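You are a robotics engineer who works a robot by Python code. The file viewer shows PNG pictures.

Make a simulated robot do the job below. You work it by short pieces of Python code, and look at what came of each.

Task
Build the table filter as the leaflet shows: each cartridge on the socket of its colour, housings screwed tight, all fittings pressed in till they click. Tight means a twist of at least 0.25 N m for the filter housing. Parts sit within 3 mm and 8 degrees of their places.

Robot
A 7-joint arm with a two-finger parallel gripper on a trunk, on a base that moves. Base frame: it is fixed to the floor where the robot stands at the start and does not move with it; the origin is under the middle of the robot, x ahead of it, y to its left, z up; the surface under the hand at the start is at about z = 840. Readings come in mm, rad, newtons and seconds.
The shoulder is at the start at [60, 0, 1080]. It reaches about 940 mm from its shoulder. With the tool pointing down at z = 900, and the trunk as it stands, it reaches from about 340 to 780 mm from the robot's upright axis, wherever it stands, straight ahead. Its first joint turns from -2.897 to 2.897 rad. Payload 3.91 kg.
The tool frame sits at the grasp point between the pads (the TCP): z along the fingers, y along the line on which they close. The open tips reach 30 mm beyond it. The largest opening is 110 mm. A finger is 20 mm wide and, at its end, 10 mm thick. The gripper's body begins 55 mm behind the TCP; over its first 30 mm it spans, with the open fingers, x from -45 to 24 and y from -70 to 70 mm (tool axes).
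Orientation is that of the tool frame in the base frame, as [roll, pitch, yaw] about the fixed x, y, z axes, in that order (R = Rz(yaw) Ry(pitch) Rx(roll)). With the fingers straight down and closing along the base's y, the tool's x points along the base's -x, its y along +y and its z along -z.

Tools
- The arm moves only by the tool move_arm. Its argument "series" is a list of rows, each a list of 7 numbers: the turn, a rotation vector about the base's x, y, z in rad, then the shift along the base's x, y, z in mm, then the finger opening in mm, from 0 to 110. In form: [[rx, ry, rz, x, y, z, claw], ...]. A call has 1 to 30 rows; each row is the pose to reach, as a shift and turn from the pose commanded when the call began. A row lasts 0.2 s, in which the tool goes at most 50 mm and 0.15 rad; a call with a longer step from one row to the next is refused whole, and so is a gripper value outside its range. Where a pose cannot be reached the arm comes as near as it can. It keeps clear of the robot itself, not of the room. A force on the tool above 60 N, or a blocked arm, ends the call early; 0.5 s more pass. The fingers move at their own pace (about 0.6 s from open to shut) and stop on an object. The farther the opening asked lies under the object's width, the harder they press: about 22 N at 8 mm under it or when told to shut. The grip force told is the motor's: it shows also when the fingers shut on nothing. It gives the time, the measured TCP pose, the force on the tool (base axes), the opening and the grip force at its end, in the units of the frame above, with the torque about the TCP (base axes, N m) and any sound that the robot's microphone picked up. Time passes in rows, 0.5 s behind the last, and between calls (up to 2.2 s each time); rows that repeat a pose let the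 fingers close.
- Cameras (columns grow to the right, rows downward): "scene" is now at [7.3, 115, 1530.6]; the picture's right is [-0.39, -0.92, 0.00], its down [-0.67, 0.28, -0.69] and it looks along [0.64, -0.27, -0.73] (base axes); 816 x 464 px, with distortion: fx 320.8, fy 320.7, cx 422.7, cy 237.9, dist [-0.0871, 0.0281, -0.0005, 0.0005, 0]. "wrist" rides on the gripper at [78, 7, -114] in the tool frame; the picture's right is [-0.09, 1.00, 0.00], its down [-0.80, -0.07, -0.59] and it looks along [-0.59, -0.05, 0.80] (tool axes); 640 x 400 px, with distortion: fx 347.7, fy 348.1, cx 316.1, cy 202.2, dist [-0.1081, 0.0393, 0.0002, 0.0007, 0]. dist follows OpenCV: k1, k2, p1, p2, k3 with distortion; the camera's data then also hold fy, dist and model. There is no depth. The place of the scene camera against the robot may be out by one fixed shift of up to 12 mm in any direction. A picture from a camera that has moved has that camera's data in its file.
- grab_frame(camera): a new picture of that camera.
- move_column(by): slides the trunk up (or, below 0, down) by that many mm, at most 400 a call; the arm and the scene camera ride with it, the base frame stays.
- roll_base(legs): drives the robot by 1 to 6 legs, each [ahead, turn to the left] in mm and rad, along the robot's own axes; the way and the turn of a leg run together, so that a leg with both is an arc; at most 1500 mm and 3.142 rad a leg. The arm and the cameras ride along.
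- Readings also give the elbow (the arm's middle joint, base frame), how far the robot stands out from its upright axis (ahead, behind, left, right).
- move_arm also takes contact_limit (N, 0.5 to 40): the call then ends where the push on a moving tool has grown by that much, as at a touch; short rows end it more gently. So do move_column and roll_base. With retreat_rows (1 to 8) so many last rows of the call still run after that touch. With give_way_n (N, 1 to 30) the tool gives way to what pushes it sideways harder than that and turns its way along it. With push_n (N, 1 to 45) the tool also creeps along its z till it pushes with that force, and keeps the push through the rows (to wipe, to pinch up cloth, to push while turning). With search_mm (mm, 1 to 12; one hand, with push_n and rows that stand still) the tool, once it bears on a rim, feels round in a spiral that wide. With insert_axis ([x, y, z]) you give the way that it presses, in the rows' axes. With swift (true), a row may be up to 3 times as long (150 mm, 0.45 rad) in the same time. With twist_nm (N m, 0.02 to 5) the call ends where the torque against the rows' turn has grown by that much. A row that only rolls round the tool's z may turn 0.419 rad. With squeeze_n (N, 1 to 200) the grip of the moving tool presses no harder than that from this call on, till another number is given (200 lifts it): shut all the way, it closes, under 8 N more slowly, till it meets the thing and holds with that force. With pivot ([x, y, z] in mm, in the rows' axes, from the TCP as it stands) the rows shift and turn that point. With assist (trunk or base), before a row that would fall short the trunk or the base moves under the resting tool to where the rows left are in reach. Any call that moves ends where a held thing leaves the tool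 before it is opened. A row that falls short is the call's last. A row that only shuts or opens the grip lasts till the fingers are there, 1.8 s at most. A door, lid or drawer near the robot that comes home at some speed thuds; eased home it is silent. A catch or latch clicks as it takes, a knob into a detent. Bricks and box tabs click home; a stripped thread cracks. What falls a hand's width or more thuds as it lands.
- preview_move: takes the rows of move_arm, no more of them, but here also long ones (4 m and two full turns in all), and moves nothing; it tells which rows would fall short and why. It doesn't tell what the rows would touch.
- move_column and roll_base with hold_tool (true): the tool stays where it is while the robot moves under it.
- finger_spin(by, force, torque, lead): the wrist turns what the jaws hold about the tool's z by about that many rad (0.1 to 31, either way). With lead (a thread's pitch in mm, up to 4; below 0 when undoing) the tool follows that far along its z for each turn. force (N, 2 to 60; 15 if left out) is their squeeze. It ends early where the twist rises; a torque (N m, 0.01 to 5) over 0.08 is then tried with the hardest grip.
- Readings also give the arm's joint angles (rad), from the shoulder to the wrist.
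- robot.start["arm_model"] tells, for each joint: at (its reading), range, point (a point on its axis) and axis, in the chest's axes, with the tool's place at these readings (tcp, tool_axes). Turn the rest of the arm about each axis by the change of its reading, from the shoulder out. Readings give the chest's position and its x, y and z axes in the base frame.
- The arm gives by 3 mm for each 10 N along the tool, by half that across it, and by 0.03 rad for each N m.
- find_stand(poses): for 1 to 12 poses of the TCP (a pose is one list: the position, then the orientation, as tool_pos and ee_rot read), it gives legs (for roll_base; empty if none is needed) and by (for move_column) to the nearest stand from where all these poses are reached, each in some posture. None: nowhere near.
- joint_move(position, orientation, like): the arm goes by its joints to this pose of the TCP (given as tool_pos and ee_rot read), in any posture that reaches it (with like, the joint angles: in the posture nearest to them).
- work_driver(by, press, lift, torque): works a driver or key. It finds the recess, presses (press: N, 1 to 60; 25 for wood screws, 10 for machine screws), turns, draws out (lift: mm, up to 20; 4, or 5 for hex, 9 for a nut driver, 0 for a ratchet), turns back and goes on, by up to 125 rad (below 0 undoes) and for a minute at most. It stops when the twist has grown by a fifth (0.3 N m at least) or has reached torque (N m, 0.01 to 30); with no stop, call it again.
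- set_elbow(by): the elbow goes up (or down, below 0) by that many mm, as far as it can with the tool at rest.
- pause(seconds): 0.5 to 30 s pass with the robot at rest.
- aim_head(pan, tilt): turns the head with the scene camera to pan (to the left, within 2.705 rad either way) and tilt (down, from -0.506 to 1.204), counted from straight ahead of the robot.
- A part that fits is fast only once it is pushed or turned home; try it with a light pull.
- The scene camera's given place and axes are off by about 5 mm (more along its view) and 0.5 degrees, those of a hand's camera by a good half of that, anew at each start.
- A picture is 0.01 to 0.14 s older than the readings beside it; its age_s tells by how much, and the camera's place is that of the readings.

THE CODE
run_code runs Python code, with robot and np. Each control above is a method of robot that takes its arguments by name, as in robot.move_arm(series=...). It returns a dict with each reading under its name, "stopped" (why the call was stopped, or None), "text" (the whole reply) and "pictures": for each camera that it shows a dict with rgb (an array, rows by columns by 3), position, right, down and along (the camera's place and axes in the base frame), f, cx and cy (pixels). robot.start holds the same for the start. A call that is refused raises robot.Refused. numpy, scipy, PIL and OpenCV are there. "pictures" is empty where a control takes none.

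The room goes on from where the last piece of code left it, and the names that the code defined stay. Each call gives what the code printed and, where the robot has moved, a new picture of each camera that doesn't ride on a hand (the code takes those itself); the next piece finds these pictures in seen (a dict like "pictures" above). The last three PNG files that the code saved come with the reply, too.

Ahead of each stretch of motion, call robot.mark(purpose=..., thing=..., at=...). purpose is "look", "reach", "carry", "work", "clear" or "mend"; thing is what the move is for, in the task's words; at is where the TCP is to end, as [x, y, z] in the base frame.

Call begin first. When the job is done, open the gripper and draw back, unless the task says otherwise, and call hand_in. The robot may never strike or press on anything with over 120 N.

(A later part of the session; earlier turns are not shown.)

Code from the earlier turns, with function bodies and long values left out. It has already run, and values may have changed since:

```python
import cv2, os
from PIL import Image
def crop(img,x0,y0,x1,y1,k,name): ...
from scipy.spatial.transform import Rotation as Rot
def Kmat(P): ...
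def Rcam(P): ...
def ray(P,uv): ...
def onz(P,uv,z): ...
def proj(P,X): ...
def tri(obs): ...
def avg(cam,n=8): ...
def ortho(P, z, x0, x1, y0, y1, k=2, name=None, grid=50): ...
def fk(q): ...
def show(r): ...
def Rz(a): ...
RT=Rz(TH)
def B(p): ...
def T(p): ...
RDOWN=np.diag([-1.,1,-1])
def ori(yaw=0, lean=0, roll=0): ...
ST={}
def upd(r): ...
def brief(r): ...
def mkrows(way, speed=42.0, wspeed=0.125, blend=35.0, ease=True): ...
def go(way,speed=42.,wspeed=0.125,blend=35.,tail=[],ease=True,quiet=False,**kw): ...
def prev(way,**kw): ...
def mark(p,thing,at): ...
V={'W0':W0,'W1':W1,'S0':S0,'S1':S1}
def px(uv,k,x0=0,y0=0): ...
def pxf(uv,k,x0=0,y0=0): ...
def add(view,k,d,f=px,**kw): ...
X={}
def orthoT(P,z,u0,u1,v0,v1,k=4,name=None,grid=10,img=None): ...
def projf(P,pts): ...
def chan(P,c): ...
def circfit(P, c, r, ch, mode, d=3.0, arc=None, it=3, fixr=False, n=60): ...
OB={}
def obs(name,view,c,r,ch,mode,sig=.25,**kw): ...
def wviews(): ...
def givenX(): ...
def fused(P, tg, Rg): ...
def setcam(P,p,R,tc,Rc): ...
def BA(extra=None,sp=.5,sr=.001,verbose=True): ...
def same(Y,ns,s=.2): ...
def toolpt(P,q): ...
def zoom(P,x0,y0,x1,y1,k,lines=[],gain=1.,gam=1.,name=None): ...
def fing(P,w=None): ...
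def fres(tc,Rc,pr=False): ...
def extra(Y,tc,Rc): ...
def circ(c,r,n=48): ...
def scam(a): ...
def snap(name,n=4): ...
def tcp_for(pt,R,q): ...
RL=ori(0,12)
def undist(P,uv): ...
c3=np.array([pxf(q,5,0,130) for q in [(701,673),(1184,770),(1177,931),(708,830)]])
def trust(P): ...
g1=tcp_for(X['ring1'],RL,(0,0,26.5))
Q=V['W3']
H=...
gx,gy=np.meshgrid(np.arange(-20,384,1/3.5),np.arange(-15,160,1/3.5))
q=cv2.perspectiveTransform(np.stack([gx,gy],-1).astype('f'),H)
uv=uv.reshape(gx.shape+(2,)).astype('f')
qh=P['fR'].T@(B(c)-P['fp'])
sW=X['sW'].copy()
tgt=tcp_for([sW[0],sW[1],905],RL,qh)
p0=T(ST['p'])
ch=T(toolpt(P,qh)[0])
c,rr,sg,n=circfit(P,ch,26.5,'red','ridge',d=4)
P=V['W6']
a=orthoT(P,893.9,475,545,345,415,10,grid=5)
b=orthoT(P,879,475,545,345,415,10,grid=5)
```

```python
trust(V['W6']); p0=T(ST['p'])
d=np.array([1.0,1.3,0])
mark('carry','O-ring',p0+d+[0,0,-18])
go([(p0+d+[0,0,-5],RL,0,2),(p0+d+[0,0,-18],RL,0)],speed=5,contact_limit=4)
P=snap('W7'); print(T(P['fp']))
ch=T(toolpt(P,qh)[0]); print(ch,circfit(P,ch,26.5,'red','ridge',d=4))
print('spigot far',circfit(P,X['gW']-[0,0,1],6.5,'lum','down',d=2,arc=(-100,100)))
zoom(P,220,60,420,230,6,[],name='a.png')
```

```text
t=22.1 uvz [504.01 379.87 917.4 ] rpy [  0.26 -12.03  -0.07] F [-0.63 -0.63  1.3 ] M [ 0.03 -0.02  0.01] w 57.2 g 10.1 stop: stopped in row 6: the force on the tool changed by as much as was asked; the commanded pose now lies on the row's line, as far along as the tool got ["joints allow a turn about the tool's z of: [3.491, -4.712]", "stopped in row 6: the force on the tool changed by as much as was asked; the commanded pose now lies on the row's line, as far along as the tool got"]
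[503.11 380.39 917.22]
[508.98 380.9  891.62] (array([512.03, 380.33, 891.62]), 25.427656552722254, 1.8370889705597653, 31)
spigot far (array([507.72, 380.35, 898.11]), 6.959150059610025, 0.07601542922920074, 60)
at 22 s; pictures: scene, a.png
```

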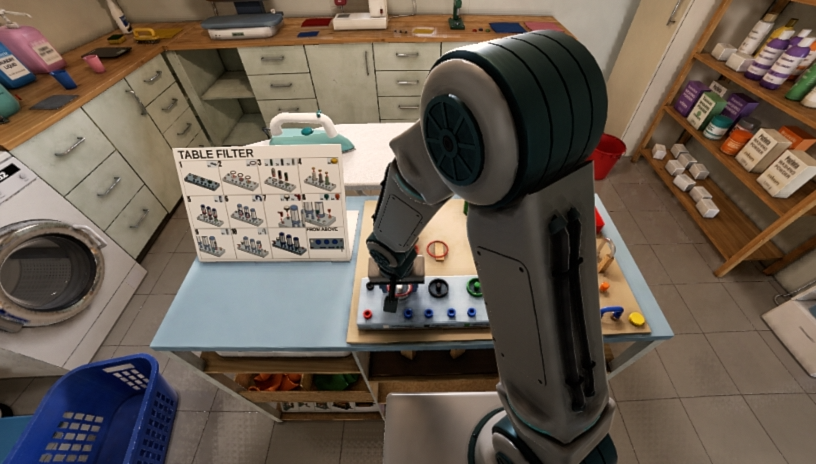

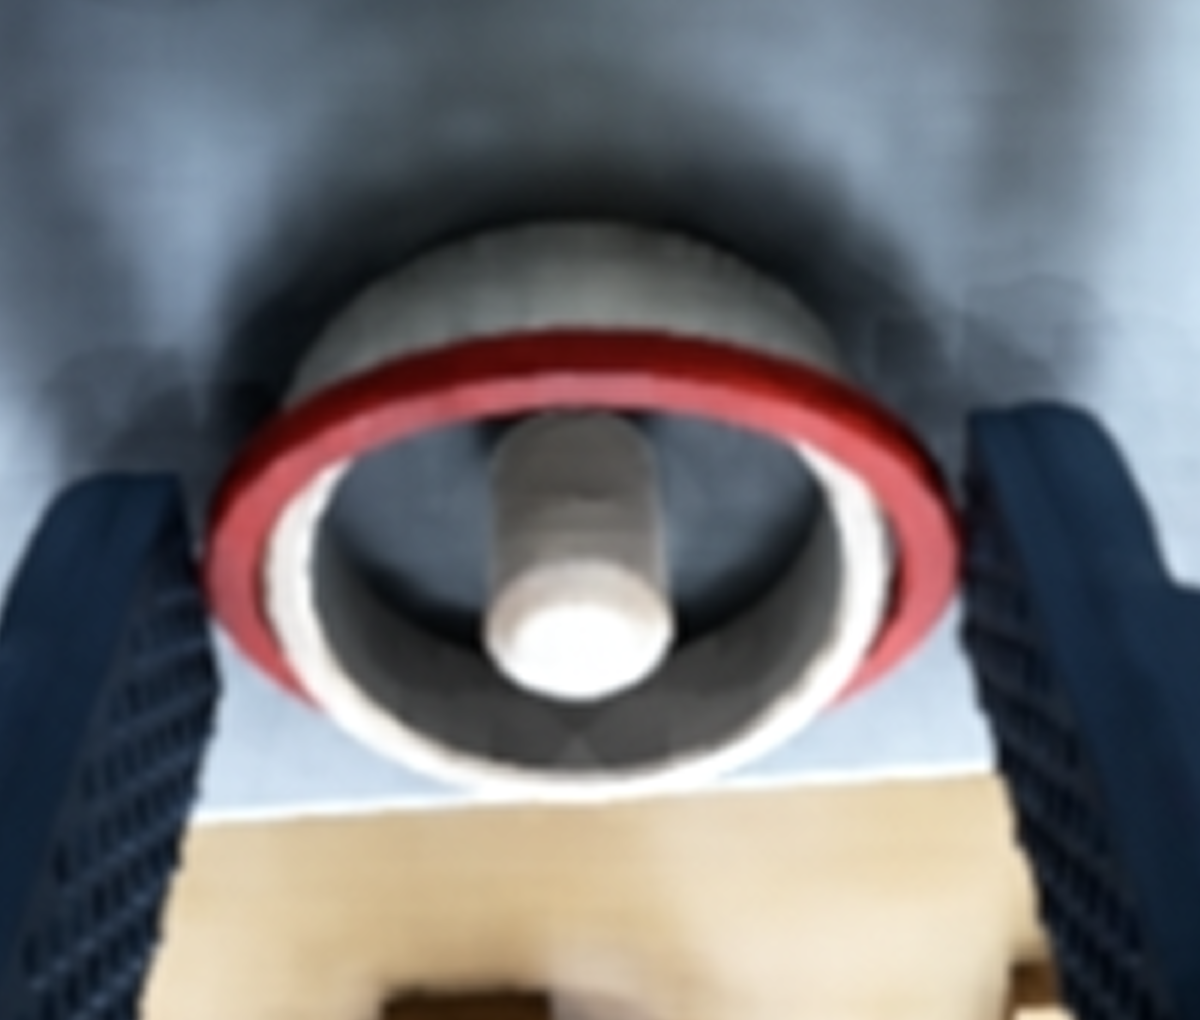

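```python
P=V['W7']
def ringmodel(P,q,tilt,r,dz,n=72):
    a=np.linspace(0,2*np.pi,n+1); Rr=RT@Rot.from_rotvec([0,np.radians(tilt),0]).as_matrix()
    return toolpt(P,q)[0]+np.stack([r*np.cos(a),r*np.sin(a),dz+0*a],1)@Rr.T
ims=[]
for tl in (9,13):
    ims.append(zoom(P,245,90,390,200,5,[ringmodel(P,qh+[0,0,.7],tl,28.7,-2),(ringmodel(P,qh+[0,0,.7],tl,28.7,2),(0,255,0)),(ringmodel(P,qh+[0,0,.7],tl,24.5,2),(0,255,255))]))
P6=V['W6']
ims2=[zoom(P6,245,90,390,200,5,[ringmodel(P6,qh+[0,0,dz],0,28.7,-2),(ringmodel(P6,qh+[0,0,dz],0,28.7,2),(0,255,0)),(ringmodel(P6,qh+[0,0,dz],0,24.5,2),(0,255,255)),(ringmodel(P6,qh+[0,0,dz],0,24.5,-2),(255,255,0))]) for dz in (0,.7)]
Image.fromarray(np.vstack([np.hstack(ims),np.hstack(ims2)])).save('a.png')
ims=[]
for v in ('W2','W6','W7'):
    row=[]
    for c,z in (((518.6,450),892.4),((507.3,290.3),898.5),((508.4,380.4),898.5)):
        im=orthoT(V[v],z,c[0]-16,c[0]+16,c[1]-16,c[1]+16,11,grid=0); im=(255*(im/255.)**.5).astype(np.uint8); cv2.drawMarker(im,(176,176),(255,0,255),cv2.MARKER_CROSS,15,1); row.append(im)
    ims.append(np.hstack(row))
Image.fromarray(np.vstack(ims)).save('b.png')
zoom(P,0,0,640,280,2.3,[],name='c.png')
```

```text
Traceback (most recent call last):
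  File "code21", line 17, in <module>
    ims.append(np.hstack(row))
               ~~~~~~~~~^^^^^
ValueError: all the input array dimensions except for the concatenation axis must match exactly, but along dimension 0, the array at index 0 has size 352 and the array at index 1 has size 351
at 22 s; pictures: a.png
```

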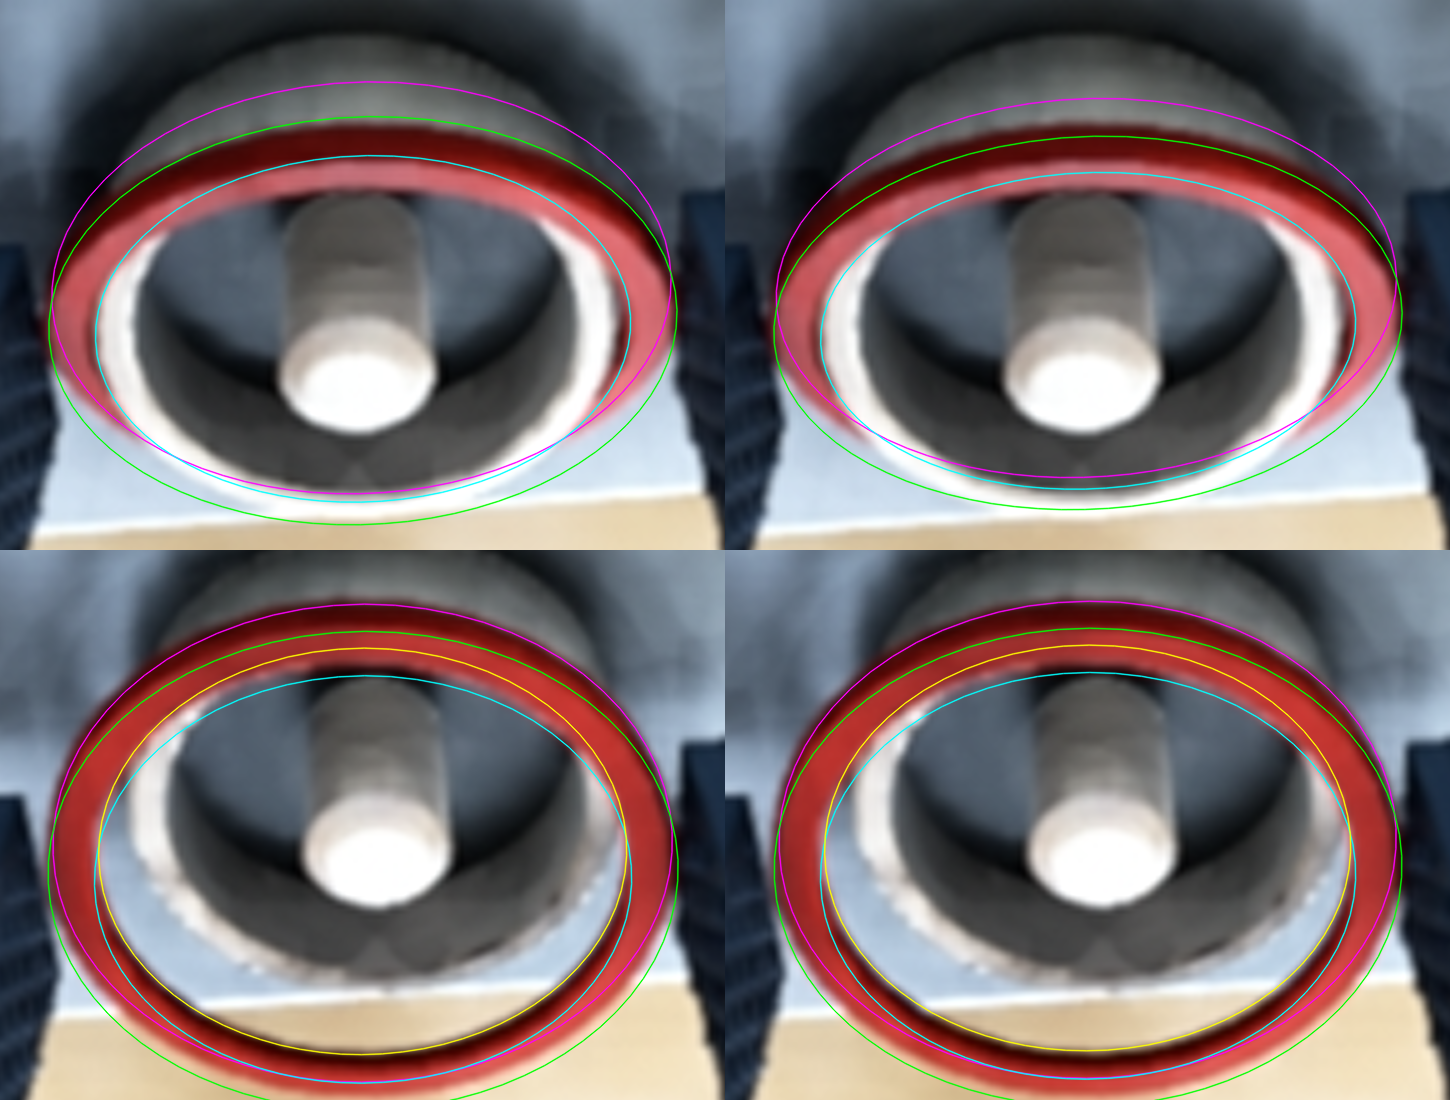

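```python
def patch(P,c,h=16,k=11,gam=.5):
    im=orthoT(P,c[2],c[0]-h,c[0]+h+1,c[1]-h,c[1]+h+1,k,grid=0)
    im=orthoT(P,c[2],c[0]-h-1,c[0]+h,c[1]-h-1,c[1]+h,k,grid=0)[:int(2*h*k),:int(2*h*k)]
    im=np.ascontiguousarray((255*(im/255.)**gam).astype(np.uint8)); cv2.drawMarker(im,(int(h*k),int(h*k)),(255,0,255),cv2.MARKER_CROSS,15,1); return im
ims=[np.hstack([patch(V[v],c) for c in ((518.6,450,892.4),(507.3,290.3,898.5),(508.4,380.4,898.5))]) for v in ('W2','W6','W7')]
Image.fromarray(np.vstack(ims)).save('b.png')
zoom(V['W7'],0,0,640,280,2.3,[],name='c.png')
```

```text
at 22 s; pictures: b.png, c.png
```

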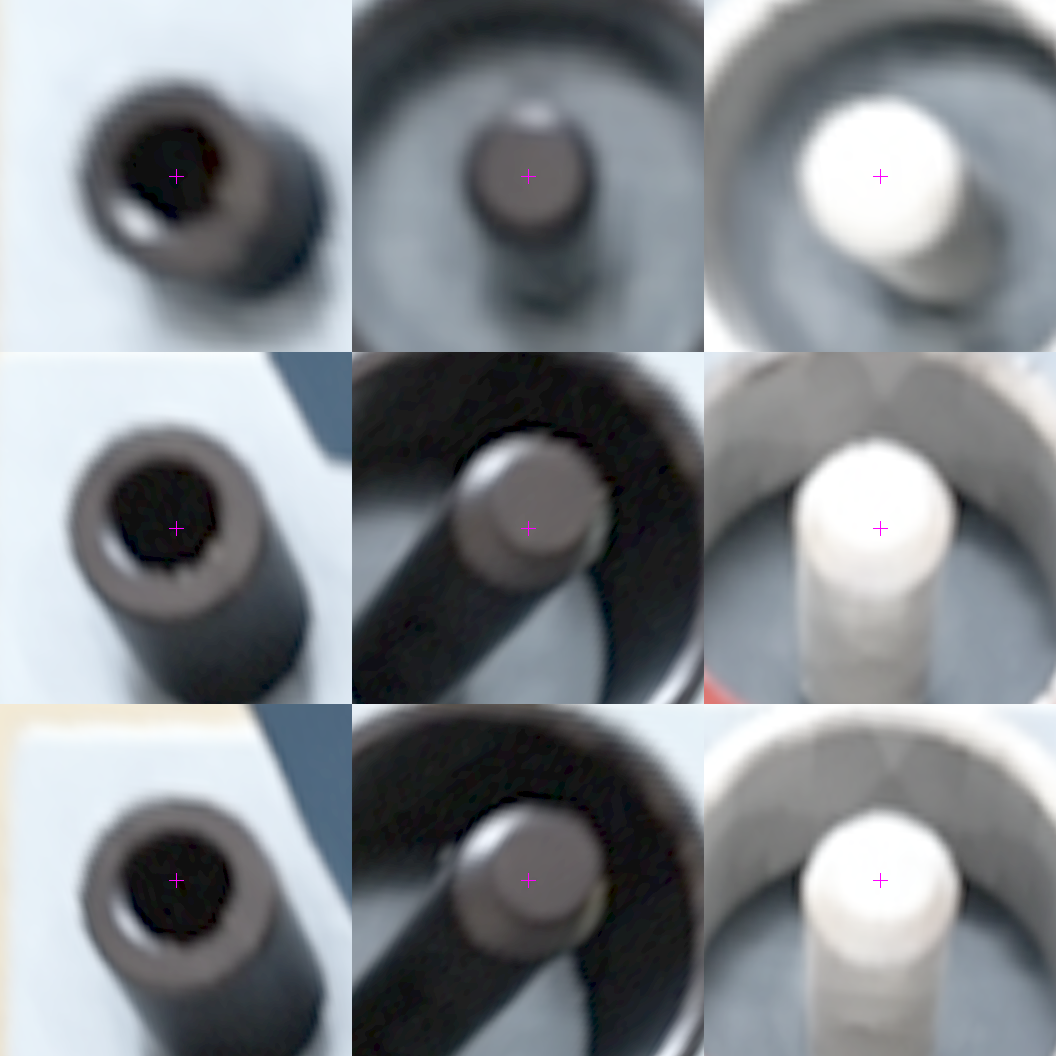

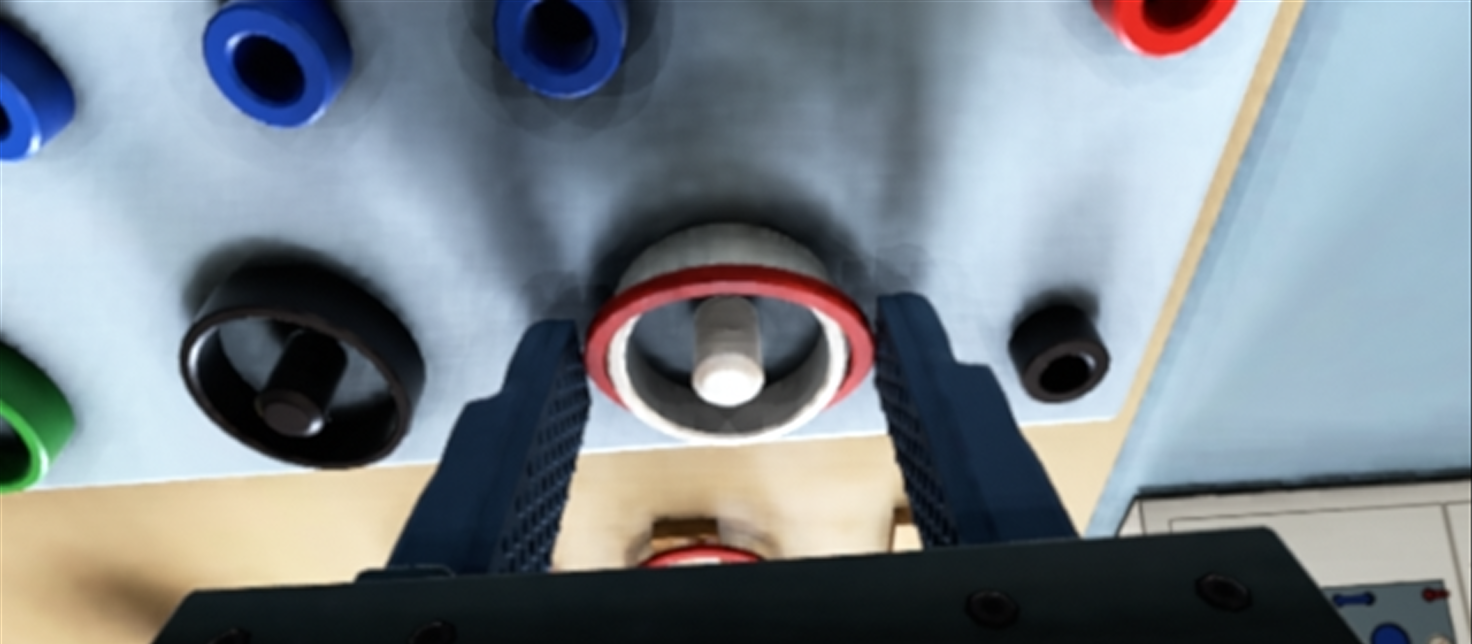

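```python
def chan(P,c):
    f=P['rgb'].astype(float);R,G,Bl=f[...,0],f[...,1],f[...,2]
    return {'lum':(R+G+Bl)/3,'log':40*np.log((R+G+Bl)/3+8),'red':R-G,'green':G-(R+Bl)/2,'G':G,'R':R,'B':Bl,'max':f.max(2),'yel':(R+G)/2-Bl,'blue':Bl-R,'teal':G-R,'min':f.min(2)}[c]
X['pK']=np.array([518.6,450.3,892.4]); X['pB1']=np.array([444,360.7,892.4]); X['gK']=np.array([507.3,290.3,901.]); X['pR']=np.array([445,450.9,892.4]); X['sK']=np.array([507.3,290.3,893.9])
for v in ['W2','W6','W7']: obs('pK',v,X['pK'],4.8,'log','up',d=1.8,sig=.35)
obs('pB1','W7',X['pB1'],5,'B','up',d=1.5,sig=.5); obs('pB2','W7',X['pB2'],5,'B','up',d=1.5,sig=.5)
for v in ['W6','W7']: obs('gW',v,X['gW']-[0,0,1],7,'lum','down',d=1.5,arc=(60,300),sig=.4)
obs('sW','W7',X['sW'],21.8,'lum','ridge',d=3.5,arc=(-115,115),sig=.5)
OB['sW'].pop('W7')
def extra(Y,tc,Rc):
    o=same(Y,['ring1','ring2','ring3'])+same(Y,['sW','sG','sK'])+same(Y,['pO','pT','pW','pB1','pB2','pB3','pB4','pK','pR'],.15)+fres(tc,Rc)
    for a,b in (('gW','sW'),('gG','sG')):
        if a in Y and b in Y: o+=list((Y[a]-Y[b])[:2]/(.2 if a=='gW' else 1.))
    return o
s=BA(extra,verbose=2,sp=.7,sr=.0015)
for v in ['W5','W6','W7']: print(v,T(V[v]['fp']),T(V[v]['tp']),'ring',T(toolpt(V[v],qh+[0,0,.7])[0]),np.degrees(Rot.from_matrix(RT.T@V[v]['fR']@RDOWN.T).as_euler('xyz')))
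P=V['W7']
print('socket inner rim',circfit(P,X['sW'],20.5,'lum','up',d=1.5,arc=(-110,110)))
print('socket outer rim',circfit(P,X['sW']-[0,0,1],23.3,'min','down',d=1.5,arc=(-110,110)))
print('socket bottom',circfit(P,[508.5,380.5,879],23.5,'lum','down',d=2,arc=(120,240)))
```

```text
pK W2 [519.27 450.32 892.4 ] r=4.71 sg=0.23 n=60
pK W6 [519.91 451.01 892.4 ] r=5.00 sg=0.15 n=60
pK W7 [518.09 449.83 892.4 ] r=5.00 sg=0.17 n=60
pB1 W7 [443.68 361.34 892.4 ] r=5.27 sg=0.17 n=47
pB2 W7 [443.15 316.4  892.38] r=5.24 sg=0.10 n=60
gW W6 [509.57 380.97 898.11] r=7.00 sg=0.07 n=60
gW W7 [507.92 380.4  898.11] r=6.93 sg=0.11 n=60
sW W7 [508.22 380.4  893.88] r=21.85 sg=0.14 n=57
cost 11.34009242043784 dcal [ 0.   -1.94 -0.11  2.61 -0.1  -4.78] sd [0.55 0.29 1.02 2.42 1.57 1.15] tc [  77.59    6.75 -115.11]
W0 [-0.26 -0.21  0.09 -0.47  0.33  0.65]
W1 [ 0.    0.33 -0.12  0.53 -0.22 -0.42]
W2 [ 0.25  0.02 -0.28  0.    0.18  0.38]
W3 [ 0.2   0.45  0.18  0.23 -0.15 -0.06]
W4 [ 0.01 -0.47  0.05 -0.08 -0.02  0.08]
W6 [-0.57 -0.23 -0.45 -0.07  0.11 -0.  ]
W7 [ 0.34  0.11  0.55  0.2  -0.16 -0.21]
gauge [506.18 -51.31 890.7 ] sd [1.19 0.61 2.23] {'W0': [-0.0, 0.0], 'W1': [0.0, -0.1]}
pO [515.85 130.14 892.11] sd [0.75 0.44 1.07] {'W0': [-0.1, 0.0], 'W1': [-0.0, -0.1], 'W2': [0.1, 0.0]}
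sW [508.62 380.56 893.89] sd [0.75 0.43 1.13] {'W0': [0.0, -0.1], 'W2': [-0.0, -0.0]}
sG [506.38 200.32 893.84] sd [0.73 0.42 1.13] {'W1': [0.0, 0.0], 'W2': [-0.0, 0.0]}
gG [507.25 200.61 899.19] sd [0.79 0.5  1.35] {'W1': [0.0, -0.1], 'W2': [-0.1, -0.0]}
gW [508.57 380.55 898.41] sd [0.76 0.41 1.09] {'W2': [0.0, 0.1], 'W6': [-0.0, -0.1], 'W7': [0.0, -0.0]}
ring2 [643.76 361.92 861.89] sd [0.88 0.42 1.22] {'W1': [-0.0, -0.0], 'W2': [-0.1, -0.1], 'W3': [0.1, 0.1], 'W4': [-0.0, -0.0]}
ring3 [646.4  282.6  861.84] sd [0.86 0.48 1.18] {'W1': [0.0, 0.1], 'W2': [0.1, -0.0], 'W3': [-0.1, -0.0], 'W4': [0.0, 0.0]}
ring1 [644.33 439.08 861.86] sd [0.92 0.49 1.22] {'W3': [0.0, -0.0], 'W4': [-0.0, 0.0]}
pW [441.72 131.29 892.09] sd [0.75 0.49 1.08] {'W1': [0.0, -0.0]}
pT [442.54 176.19 892.09] sd [0.73 0.51 1.08] {'W0': [0.1, -0.0], 'W1': [-0.2, 0.3]}
pB4 [442.9  221.2  892.09] sd [0.75 0.58 1.08] {'W0': [0.0, 0.0]}
pB3 [443.32 266.18 892.09] sd [0.76 0.63 1.08] {'W0': [0.0, 0.0]}
pB2 [443.76 316.1  892.09] sd [0.72 0.52 1.07] {'W0': [-0.0, 0.0], 'W7': [-0.0, -0.0]}
capA [655.71 -24.8  862.33] sd [1.25 0.76 1.53] {'W0': [-0.0, 0.0], 'W1': [0.0, -0.0], 'W2': [-0.0, 0.0]}
pK [519.51 450.54 892.07] sd [0.84 0.55 1.08] {'W2': [-0.0, -0.1], 'W6': [-0.0, -0.0], 'W7': [0.0, 0.1]}
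pB1 [444.35 361.35 892.09] sd [0.73 0.46 1.08] {'W7': [0.0, -0.0]}
W5 [638.61 439.88 887.42] [638.81 439.82 887.6 ] ring [644.6  440.39 861.13] [  0.16 -12.07  -0.1 ]
W6 [502.17 378.92 929.65] [502.12 379.56 930.2 ] ring [508.18 379.17 903.36] [ -0.41 -12.1   -0.1 ]
W7 [503.49 380.54 917.85] [504.01 379.87 917.4 ] ring [509.5  381.07 891.56] [  0.2  -12.11  -0.09]
socket inner rim (array([508.5 , 380.64, 893.89]), 20.28788323233879, 0.23267860246987102, 60)
socket outer rim (array([509.54, 380.4 , 892.89]), 23.706177609188625, 0.1704738105216931, 59)
socket bottom (array([510.09, 380.38, 879.  ]), 24.35348928834793, 0.07055209662809737, 60)
at 22 s; pictures: none, as the robot has not moved
```

```python
trust(V['W7']); q2=qh+[0,0,.7]
c0=T(toolpt(V['W7'],q2)[0]); c1=np.array([508.55,380.55,892.3])
way=[]
for t in (.25,.5,.75,1.):
    R=ori(0,12+17*t); cc=c0+(c1-c0)*np.array([t,min(1,2*t),0])+[0,0,(c1[2]-c0[2])*t+1.5*np.sin(np.pi*t)]
    way.append((tcp_for(cc,R,q2),R,0,1))
mark('mend','O-ring',way[-1][0])
go(way,speed=4,wspeed=.06,contact_limit=6)
P=snap('W8'); print(T(P['fp']),T(toolpt(P,q2)[0]))
zoom(P,220,60,420,230,6,[],name='a.png')
zoom(P,0,0,640,280,2.3,[],name='c.png')
```

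```text
t=24.2 uvz [495.07 380.81 916.6 ] rpy [  0.15 -28.93  -0.07] F [-0.06  0.51  0.3 ] M [-0.   -0.03 -0.01] w 57.2 g 10.4 stop: None ["joints allow a turn about the tool's z of: [3.491, -5.411]"]
[495.76 380.62 916.44] [509.1  381.14 893.01]
at 24 s; pictures: scene, a.png, c.png
```

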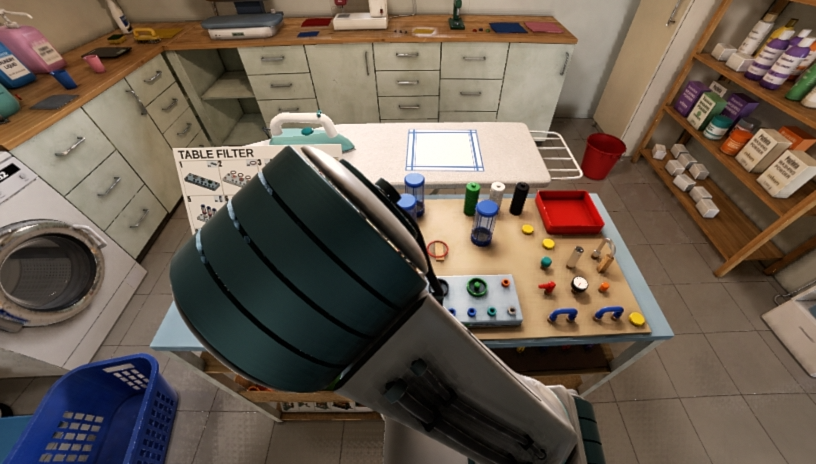

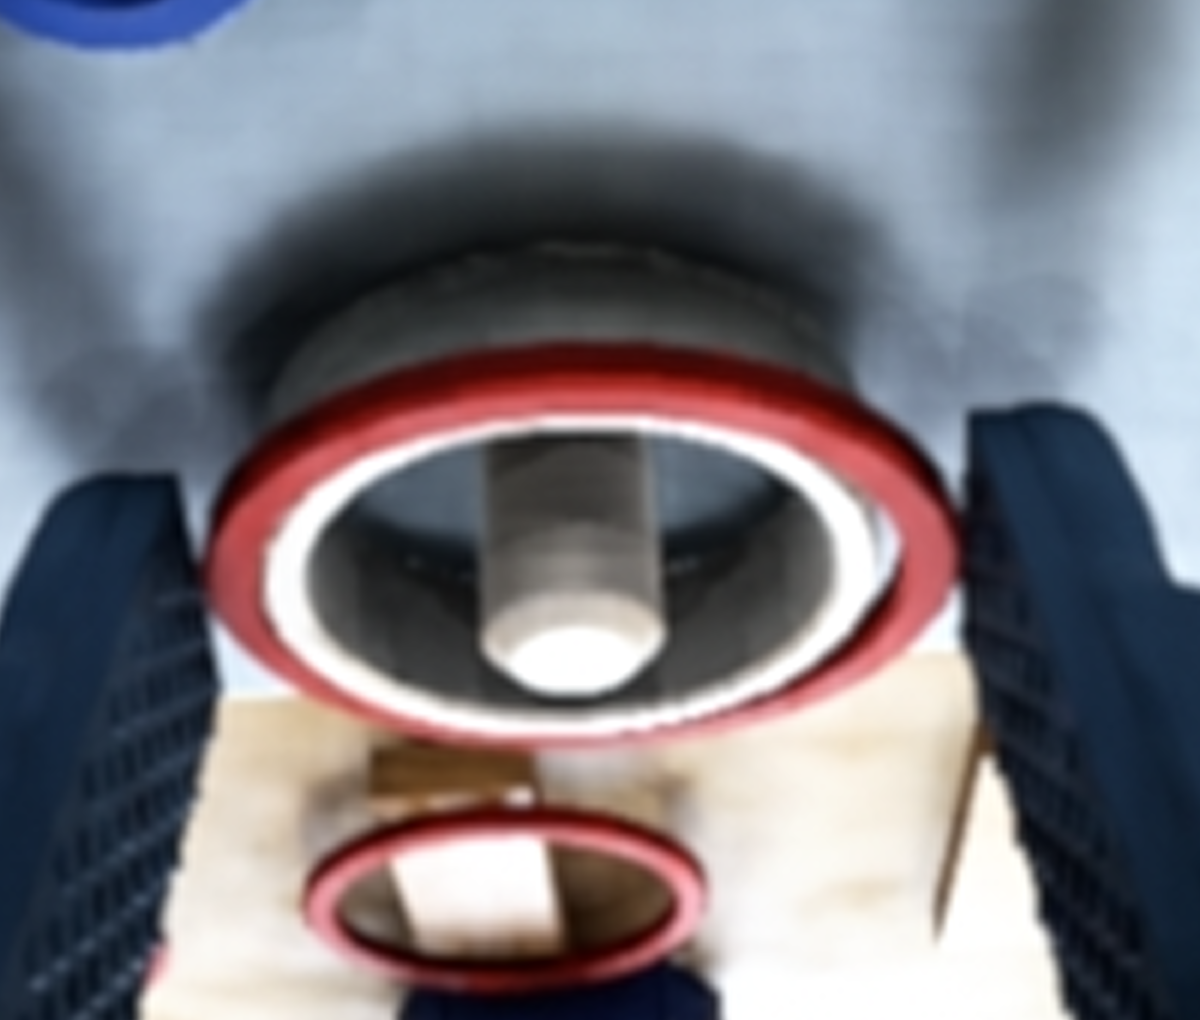

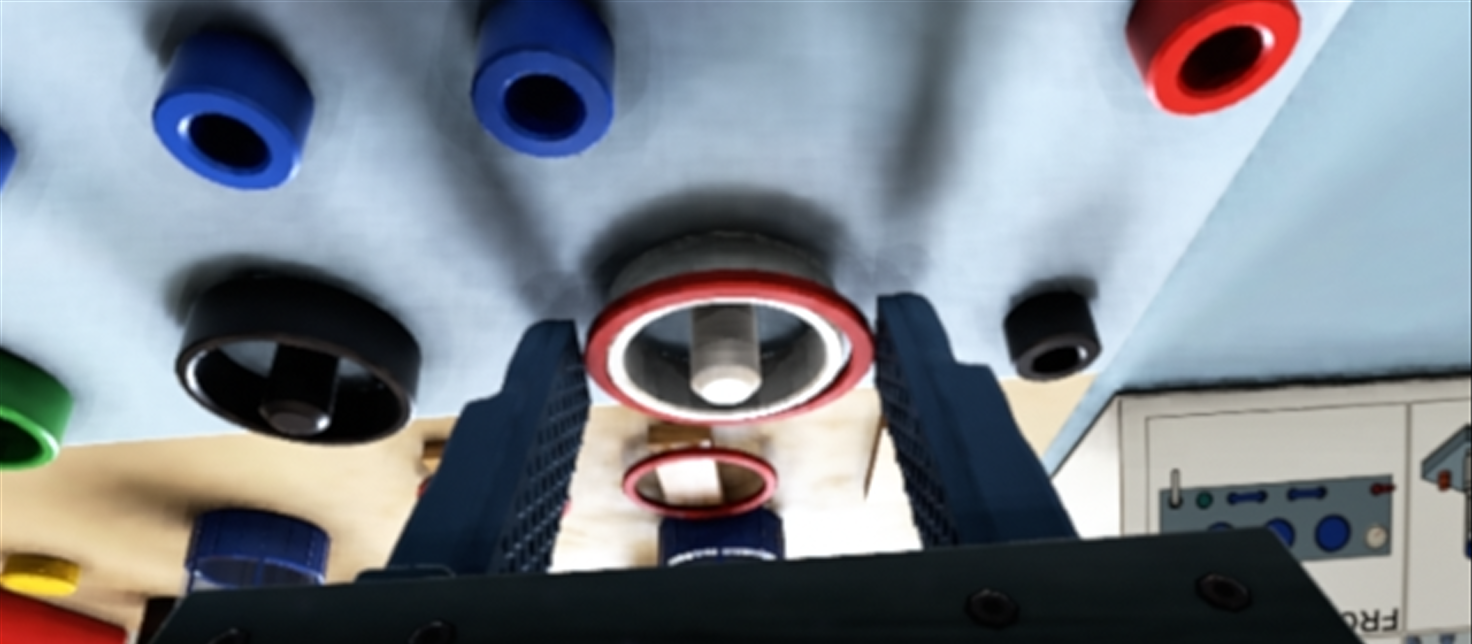

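```python
obs('pB1','W8',X['pB1'],5.1,'B','up',d=1.3,sig=.4); obs('pB2','W8',X['pB2'],5.1,'B','up',d=1.3,sig=.4); obs('pR','W8',X['pR'],5.1,'R','up',d=1.5,sig=.4)
obs('gW','W8',X['gW'],7,'lum','down',d=1.5,arc=(90,270),sig=.6); obs('sW','W8',X['sW'],21.8,'min','ridge',d=3.5,sig=.4); obs('ring2','W8',X['ring2'],26.5,'red','ridge',d=6,sig=.6)
s=BA(extra,verbose=2,sp=.7,sr=.0015)
P=V['W8']; c0=T(toolpt(P,q2)[0]); print('ring',c0,T(P['fp']),T(P['tp']),np.degrees(Rot.from_matrix(RT.T@P['fR']@RDOWN.T).as_euler('xyz')))
print(ST['r']['joint angles'],T(ST['r']['elbow']),T(ST['r']['chest position']))
```

```text
pB1 W8 [444.53 360.91 892.09] r=5.42 sg=0.16 n=60
pB2 W8 [443.81 315.93 892.09] r=5.16 sg=0.19 n=60
pR W8 [444.86 450.45 892.4 ] r=5.16 sg=0.11 n=60
gW W8 [508.99 380.01 898.41] r=7.10 sg=0.16 n=60
sW W8 [509.17 380.1  893.89] r=21.95 sg=0.15 n=60
ring2 W8 [642.78 361.83 861.89] r=26.74 sg=0.73 n=60
cost 12.31860262463459 dcal [ 0.12 -1.88 -0.18  2.33 -0.27 -4.94] sd [0.52 0.27 0.95 2.34 1.48 1.14] tc [  77.58    6.75 -115.07]
W0 [-0.3  -0.23  0.12 -0.3   0.26  0.63]
W1 [ 0.05  0.4  -0.12  0.4  -0.02 -0.6 ]
W2 [ 0.24 -0.04 -0.32  0.02  0.22  0.46]
W3 [ 0.2   0.5   0.18  0.27 -0.15 -0.04]
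W4 [ 0.04 -0.43 -0.01 -0.04 -0.03  0.09]
W6 [-0.59 -0.41 -0.41 -0.11  0.12  0.02]
W7 [ 0.36 -0.07  0.51  0.33 -0.35 -0.34]
W8 [-0.04  0.28  0.06 -0.34  0.07  0.13]
gauge [506.19 -51.31 890.69] sd [1.18 0.6  2.18] {'W0': [-0.0, 0.0], 'W1': [0.0, -0.0]}
pO [515.83 130.12 892.18] sd [0.73 0.41 0.93] {'W0': [-0.1, 0.0], 'W1': [-0.0, -0.1], 'W2': [0.1, 0.0]}
sW [508.53 380.38 894.19] sd [0.72 0.35 0.92] {'W0': [0.0, -0.0], 'W2': [-0.0, 0.0], 'W8': [-0.0, -0.1]}
sG [506.33 200.26 894.08] sd [0.7  0.4  0.94] {'W1': [0.1, 0.1], 'W2': [-0.1, 0.0]}
gG [507.22 200.56 899.28] sd [0.76 0.48 1.24] {'W1': [0.0, -0.1], 'W2': [-0.1, -0.0]}
gW [508.48 380.39 898.59] sd [0.72 0.35 0.92] {'W2': [0.0, 0.1], 'W6': [-0.1, -0.0], 'W7': [-0.1, 0.1], 'W8': [0.2, -0.2]}
ring2 [643.82 361.92 861.73] sd [0.81 0.39 1.01] {'W1': [-0.0, -0.0], 'W2': [-0.0, -0.1], 'W3': [0.1, 0.1], 'W4': [-0.0, -0.0], 'W8': [-0.1, 0.3]}
ring3 [646.45 282.57 861.72] sd [0.8  0.45 0.99] {'W1': [-0.0, 0.1], 'W2': [0.1, -0.0], 'W3': [-0.1, -0.0], 'W4': [0.1, 0.0]}
ring1 [644.37 439.14 861.72] sd [0.85 0.46 1.02] {'W3': [0.0, -0.0], 'W4': [-0.0, 0.0]}
pW [441.71 131.29 892.16] sd [0.72 0.47 0.94] {'W1': [-0.0, 0.0]}
pT [442.52 176.18 892.16] sd [0.71 0.47 0.94] {'W0': [0.1, -0.0], 'W1': [-0.2, 0.3]}
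pB4 [442.87 221.2  892.16] sd [0.73 0.53 0.94] {'W0': [0.0, 0.0]}
pB3 [443.29 266.19 892.16] sd [0.74 0.57 0.94] {'W0': [0.0, -0.0]}
pB2 [443.72 316.11 892.14] sd [0.68 0.43 0.93] {'W0': [-0.0, 0.0], 'W7': [0.1, -0.2], 'W8': [-0.1, 0.1]}
capA [655.69 -24.8  862.44] sd [1.23 0.74 1.43] {'W0': [-0.0, 0.0], 'W1': [0.0, -0.0], 'W2': [-0.0, -0.0]}
pK [519.46 450.37 892.15] sd [0.8  0.48 0.93] {'W2': [-0.1, -0.1], 'W6': [-0.0, -0.0], 'W7': [0.1, 0.1]}
pB1 [444.35 361.2  892.17] sd [0.69 0.37 0.93] {'W7': [-0.1, 0.0], 'W8': [0.1, -0.0]}
pR [444.9  450.9  892.16] sd [0.77 0.6  0.94] {'W8': [-0.0, -0.0]}
ring [508.91 381.41 893.09] [495.56 380.9  916.52] [495.07 380.81 916.6 ] [  0.17 -28.9   -0.05]
[-1.494, 0.539, -0.874, 2.484, -0.634, -0.124, 1.391] [ 211.67  396.94 1392.6 ] [  98.5  187.2 1079.7]
at 24 s; pictures: none, as the robot has not moved
```

```python
def rel(d,n=1,claw=None,rot=(0,0,0),tail=[],quiet=False,**kw):
    claw=ST['claw'] if claw is None else claw
    d=B(d); rv=B(rot)
    rows=[list(rv*(i+1)/n)+list(d*(i+1)/n)+[claw] for i in range(n)]
    for c in tail: rows.append(rows[-1][:6]+[c])
    r=upd(robot.move_arm(series=rows,**kw)); ST['claw']=rows[-1][6]
    if not quiet: brief(r)
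    return r
mark('carry','O-ring',T(P['fp'])+[-.3,-.8,-4.6])
rel([-.3,-.8,-4.6],2,tail=[66],contact_limit=8)
P=snap('W9'); zoom(P,220,60,420,230,6,[],name='a.png')
```

```text
t=25.1 uvz [495.7  380.49 911.3 ] rpy [  0.15 -28.93   0.05] F [0.  0.  0.1] M [ 0.01 -0.01  0.03] w 66.1 g 0.2 stop: None ["joints allow a turn about the tool's z of: [3.491, -5.411]"]
at 25 s; pictures: scene, a.png
```

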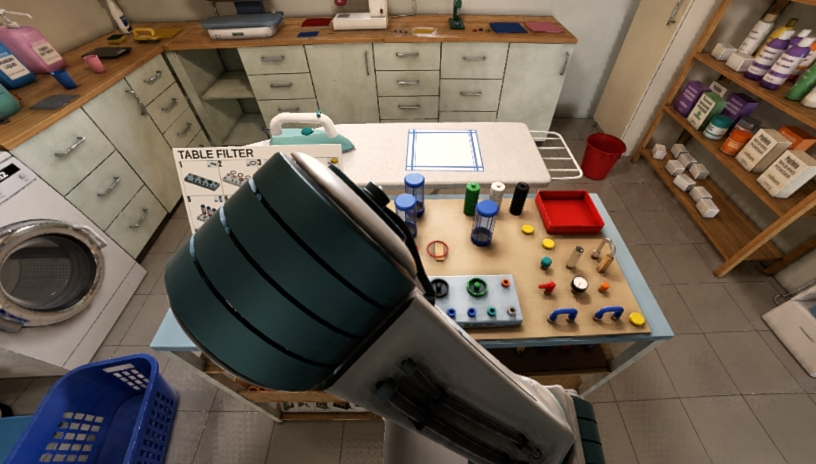

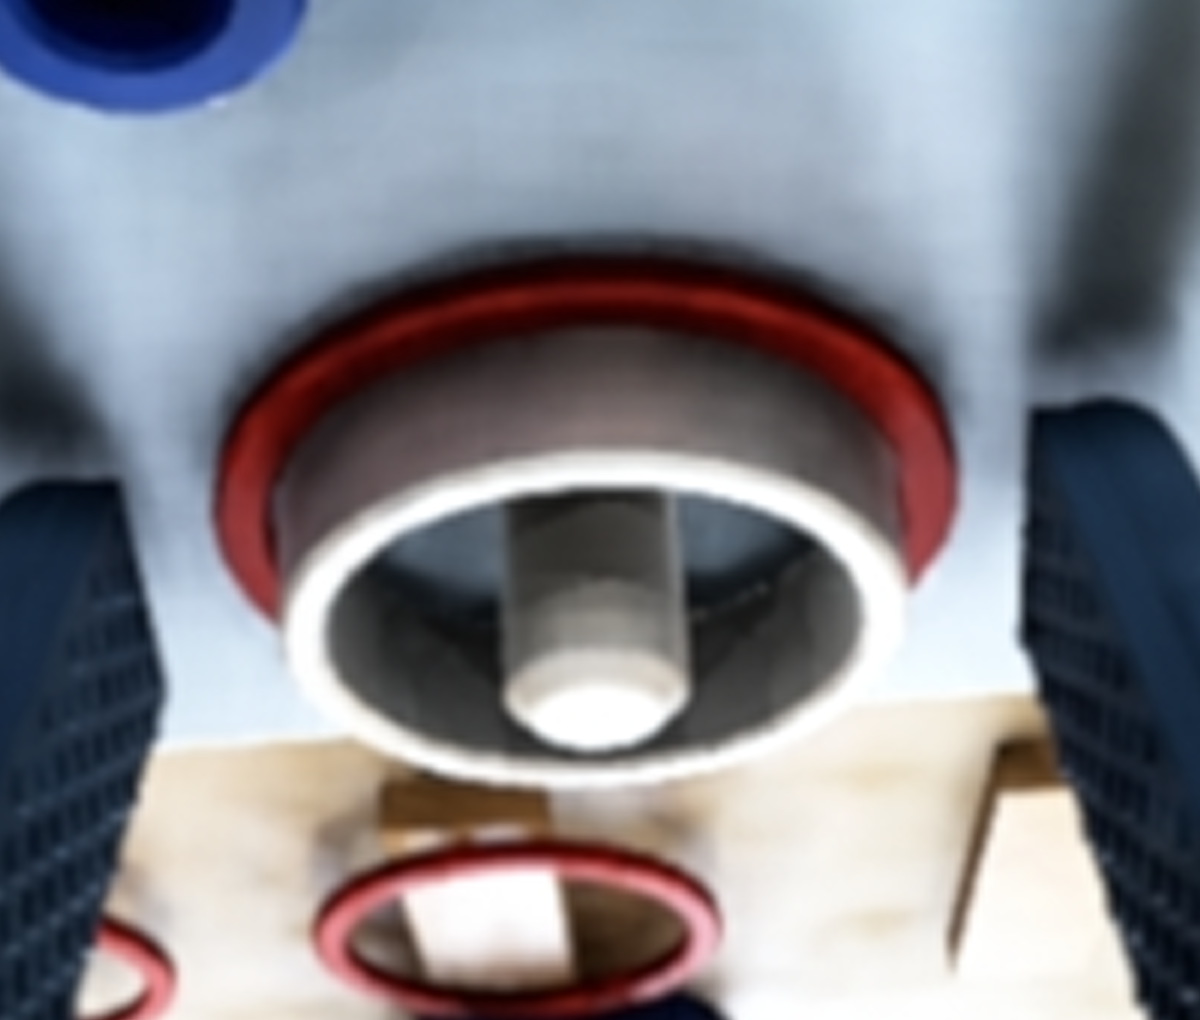

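```python
trust(V['W9']); p0=T(ST['p'])
RL=ori(0,11)
g=tcp_for(X['ring2'],RL,(0,0,26.5))
way=[(p0+[15,0,45],ori(0,22),66),(g+[-14,0,62],RL,66,40),(g+[-1.5,0,14],RL,66),(g,RL,66)]
prev(way,speed=32)
mark('reach','O-ring',g)
go(way,speed=32,tail=[0],squeeze_n=14)
print(ST['r']['joint angles'])
P=snap('W10'); print(g,T(P['fp']))
c,rr,sg,n=circfit(P,X['ring2'],26.5,'red','ridge',d=4); print(c,rr,sg,n,'in tool',P['fR'].T@(B(c)-P['fp']))
zoom(P,0,0,640,280,2.3,[circ(c,rr),circ(X['ring3'],26.5)],name='c.png')
```

```text
9 every row is in reach
t=28.4 uvz [637.61 361.59 888.5 ] rpy [ -0.26 -10.94  -0.01] F [-0.67 -0.54 -0.4 ] M [ 0.03  0.01 -0.01] w 56.8 g 12.8 stop: None ["joints allow a turn about the tool's z of: [3.491, -4.363]"]
[-0.394, 0.632, 0.026, 1.937, -0.232, 0.405, 0.59]
[638.76 361.92 887.74] [638.03 362.02 888.79]
[644.31 362.3  861.73] 26.75258840829899 0.37896729540515783 60 in tool [-1.01  0.41 27.76]
at 28 s; pictures: scene, c.png
```

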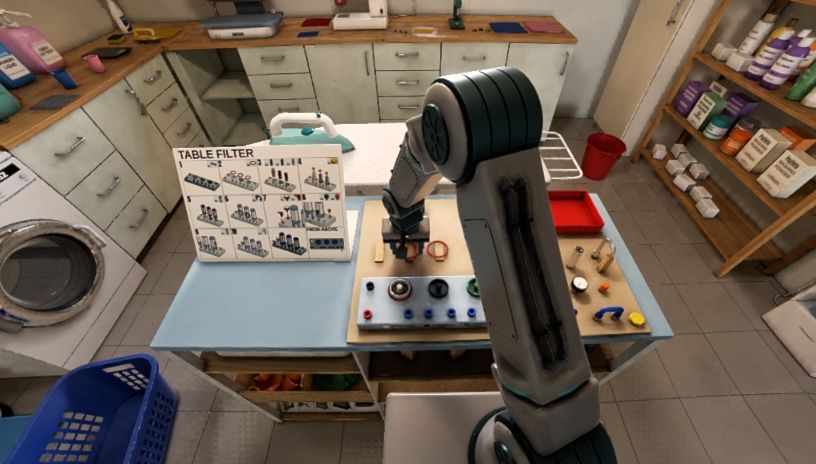

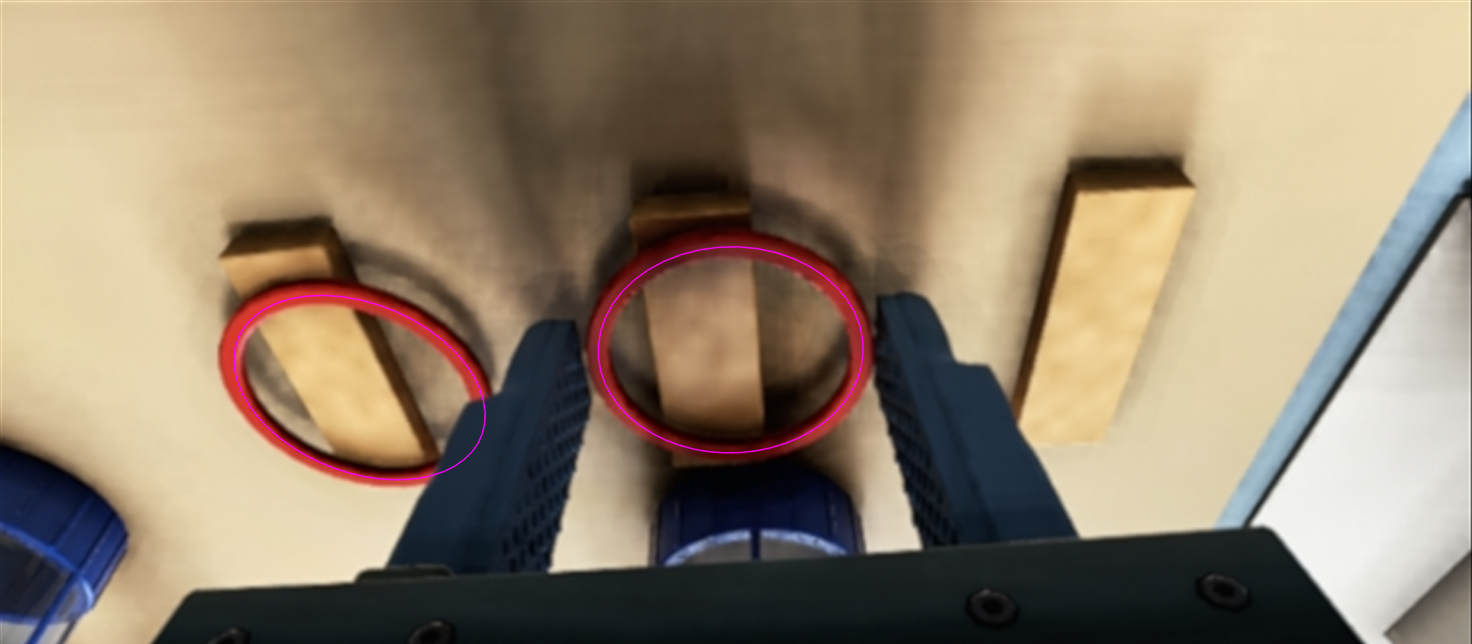

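```python
def ring_in_hand(P,q):
    c=T(toolpt(P,q)[0]); 
    for i in range(2):
        c,rr,sg,n=circfit(P,c,26.5,'red','ridge',d=4)
        o=T(P['position']); c=o+(c-o)*26.49/rr
    return P['fR'].T@(B(c)-P['fp']),sg
for v in ('W5','W6','W10'): print(v,ring_in_hand(V[v],[0,0,26.5]))
q2=ring_in_hand(V['W10'],[0,0,26.5])[0]+[0,0,.7]
sK=(X['sW']+X['sG'])/2; X['sK']=sK.copy()
ST['p']=(B(g)+V['W10']['fp'])/2; ST['R']=RL.copy(); p0=T(ST['p'])
tgt=tcp_for([sK[0],sK[1],900],RL,q2)
mark('carry','O-ring',tcp_for([sK[0],sK[1],886],RL,q2))
go([(p0+[-8,0,62],RL,0),(tgt+[0,0,28],RL,0,25),(tgt,RL,0)],speed=36)
P=snap('W11'); print(tgt,T(P['fp']))
print(ring_in_hand(P,q2))
zoom(P,0,0,640,280,2.3,[circ(X['sW'],22),circ(X['sG'],22),circ(sK,22)]+[circ(X[n],5) for n in ('pB1','pB2','pB3','pB4')],name='c.png')
```

```text
W5 (array([-0.42,  0.45, 26.36]), 0.37679777628381494)
W6 (array([-0.29,  0.4 , 26.13]), 0.26828795329141897)
W10 (array([-0.24,  0.48, 26.36]), 0.37399933399088103)
t=30.6 uvz [501.36 287.57 925.3 ] rpy [ -0.26 -10.94  -0.01] F [ 1.08  0.25 -0.7 ] M [-0.02  0.    0.  ] w 56.8 g 12.9 stop: None ["joints allow a turn about the tool's z of: [3.84, -4.538]"]
[502.03 289.85 926.52] [500.82 287.5  925.92]
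(array([-0.81,  0.43, 26.92]), 0.2767499414199829)
at 31 s; pictures: scene, c.png
```

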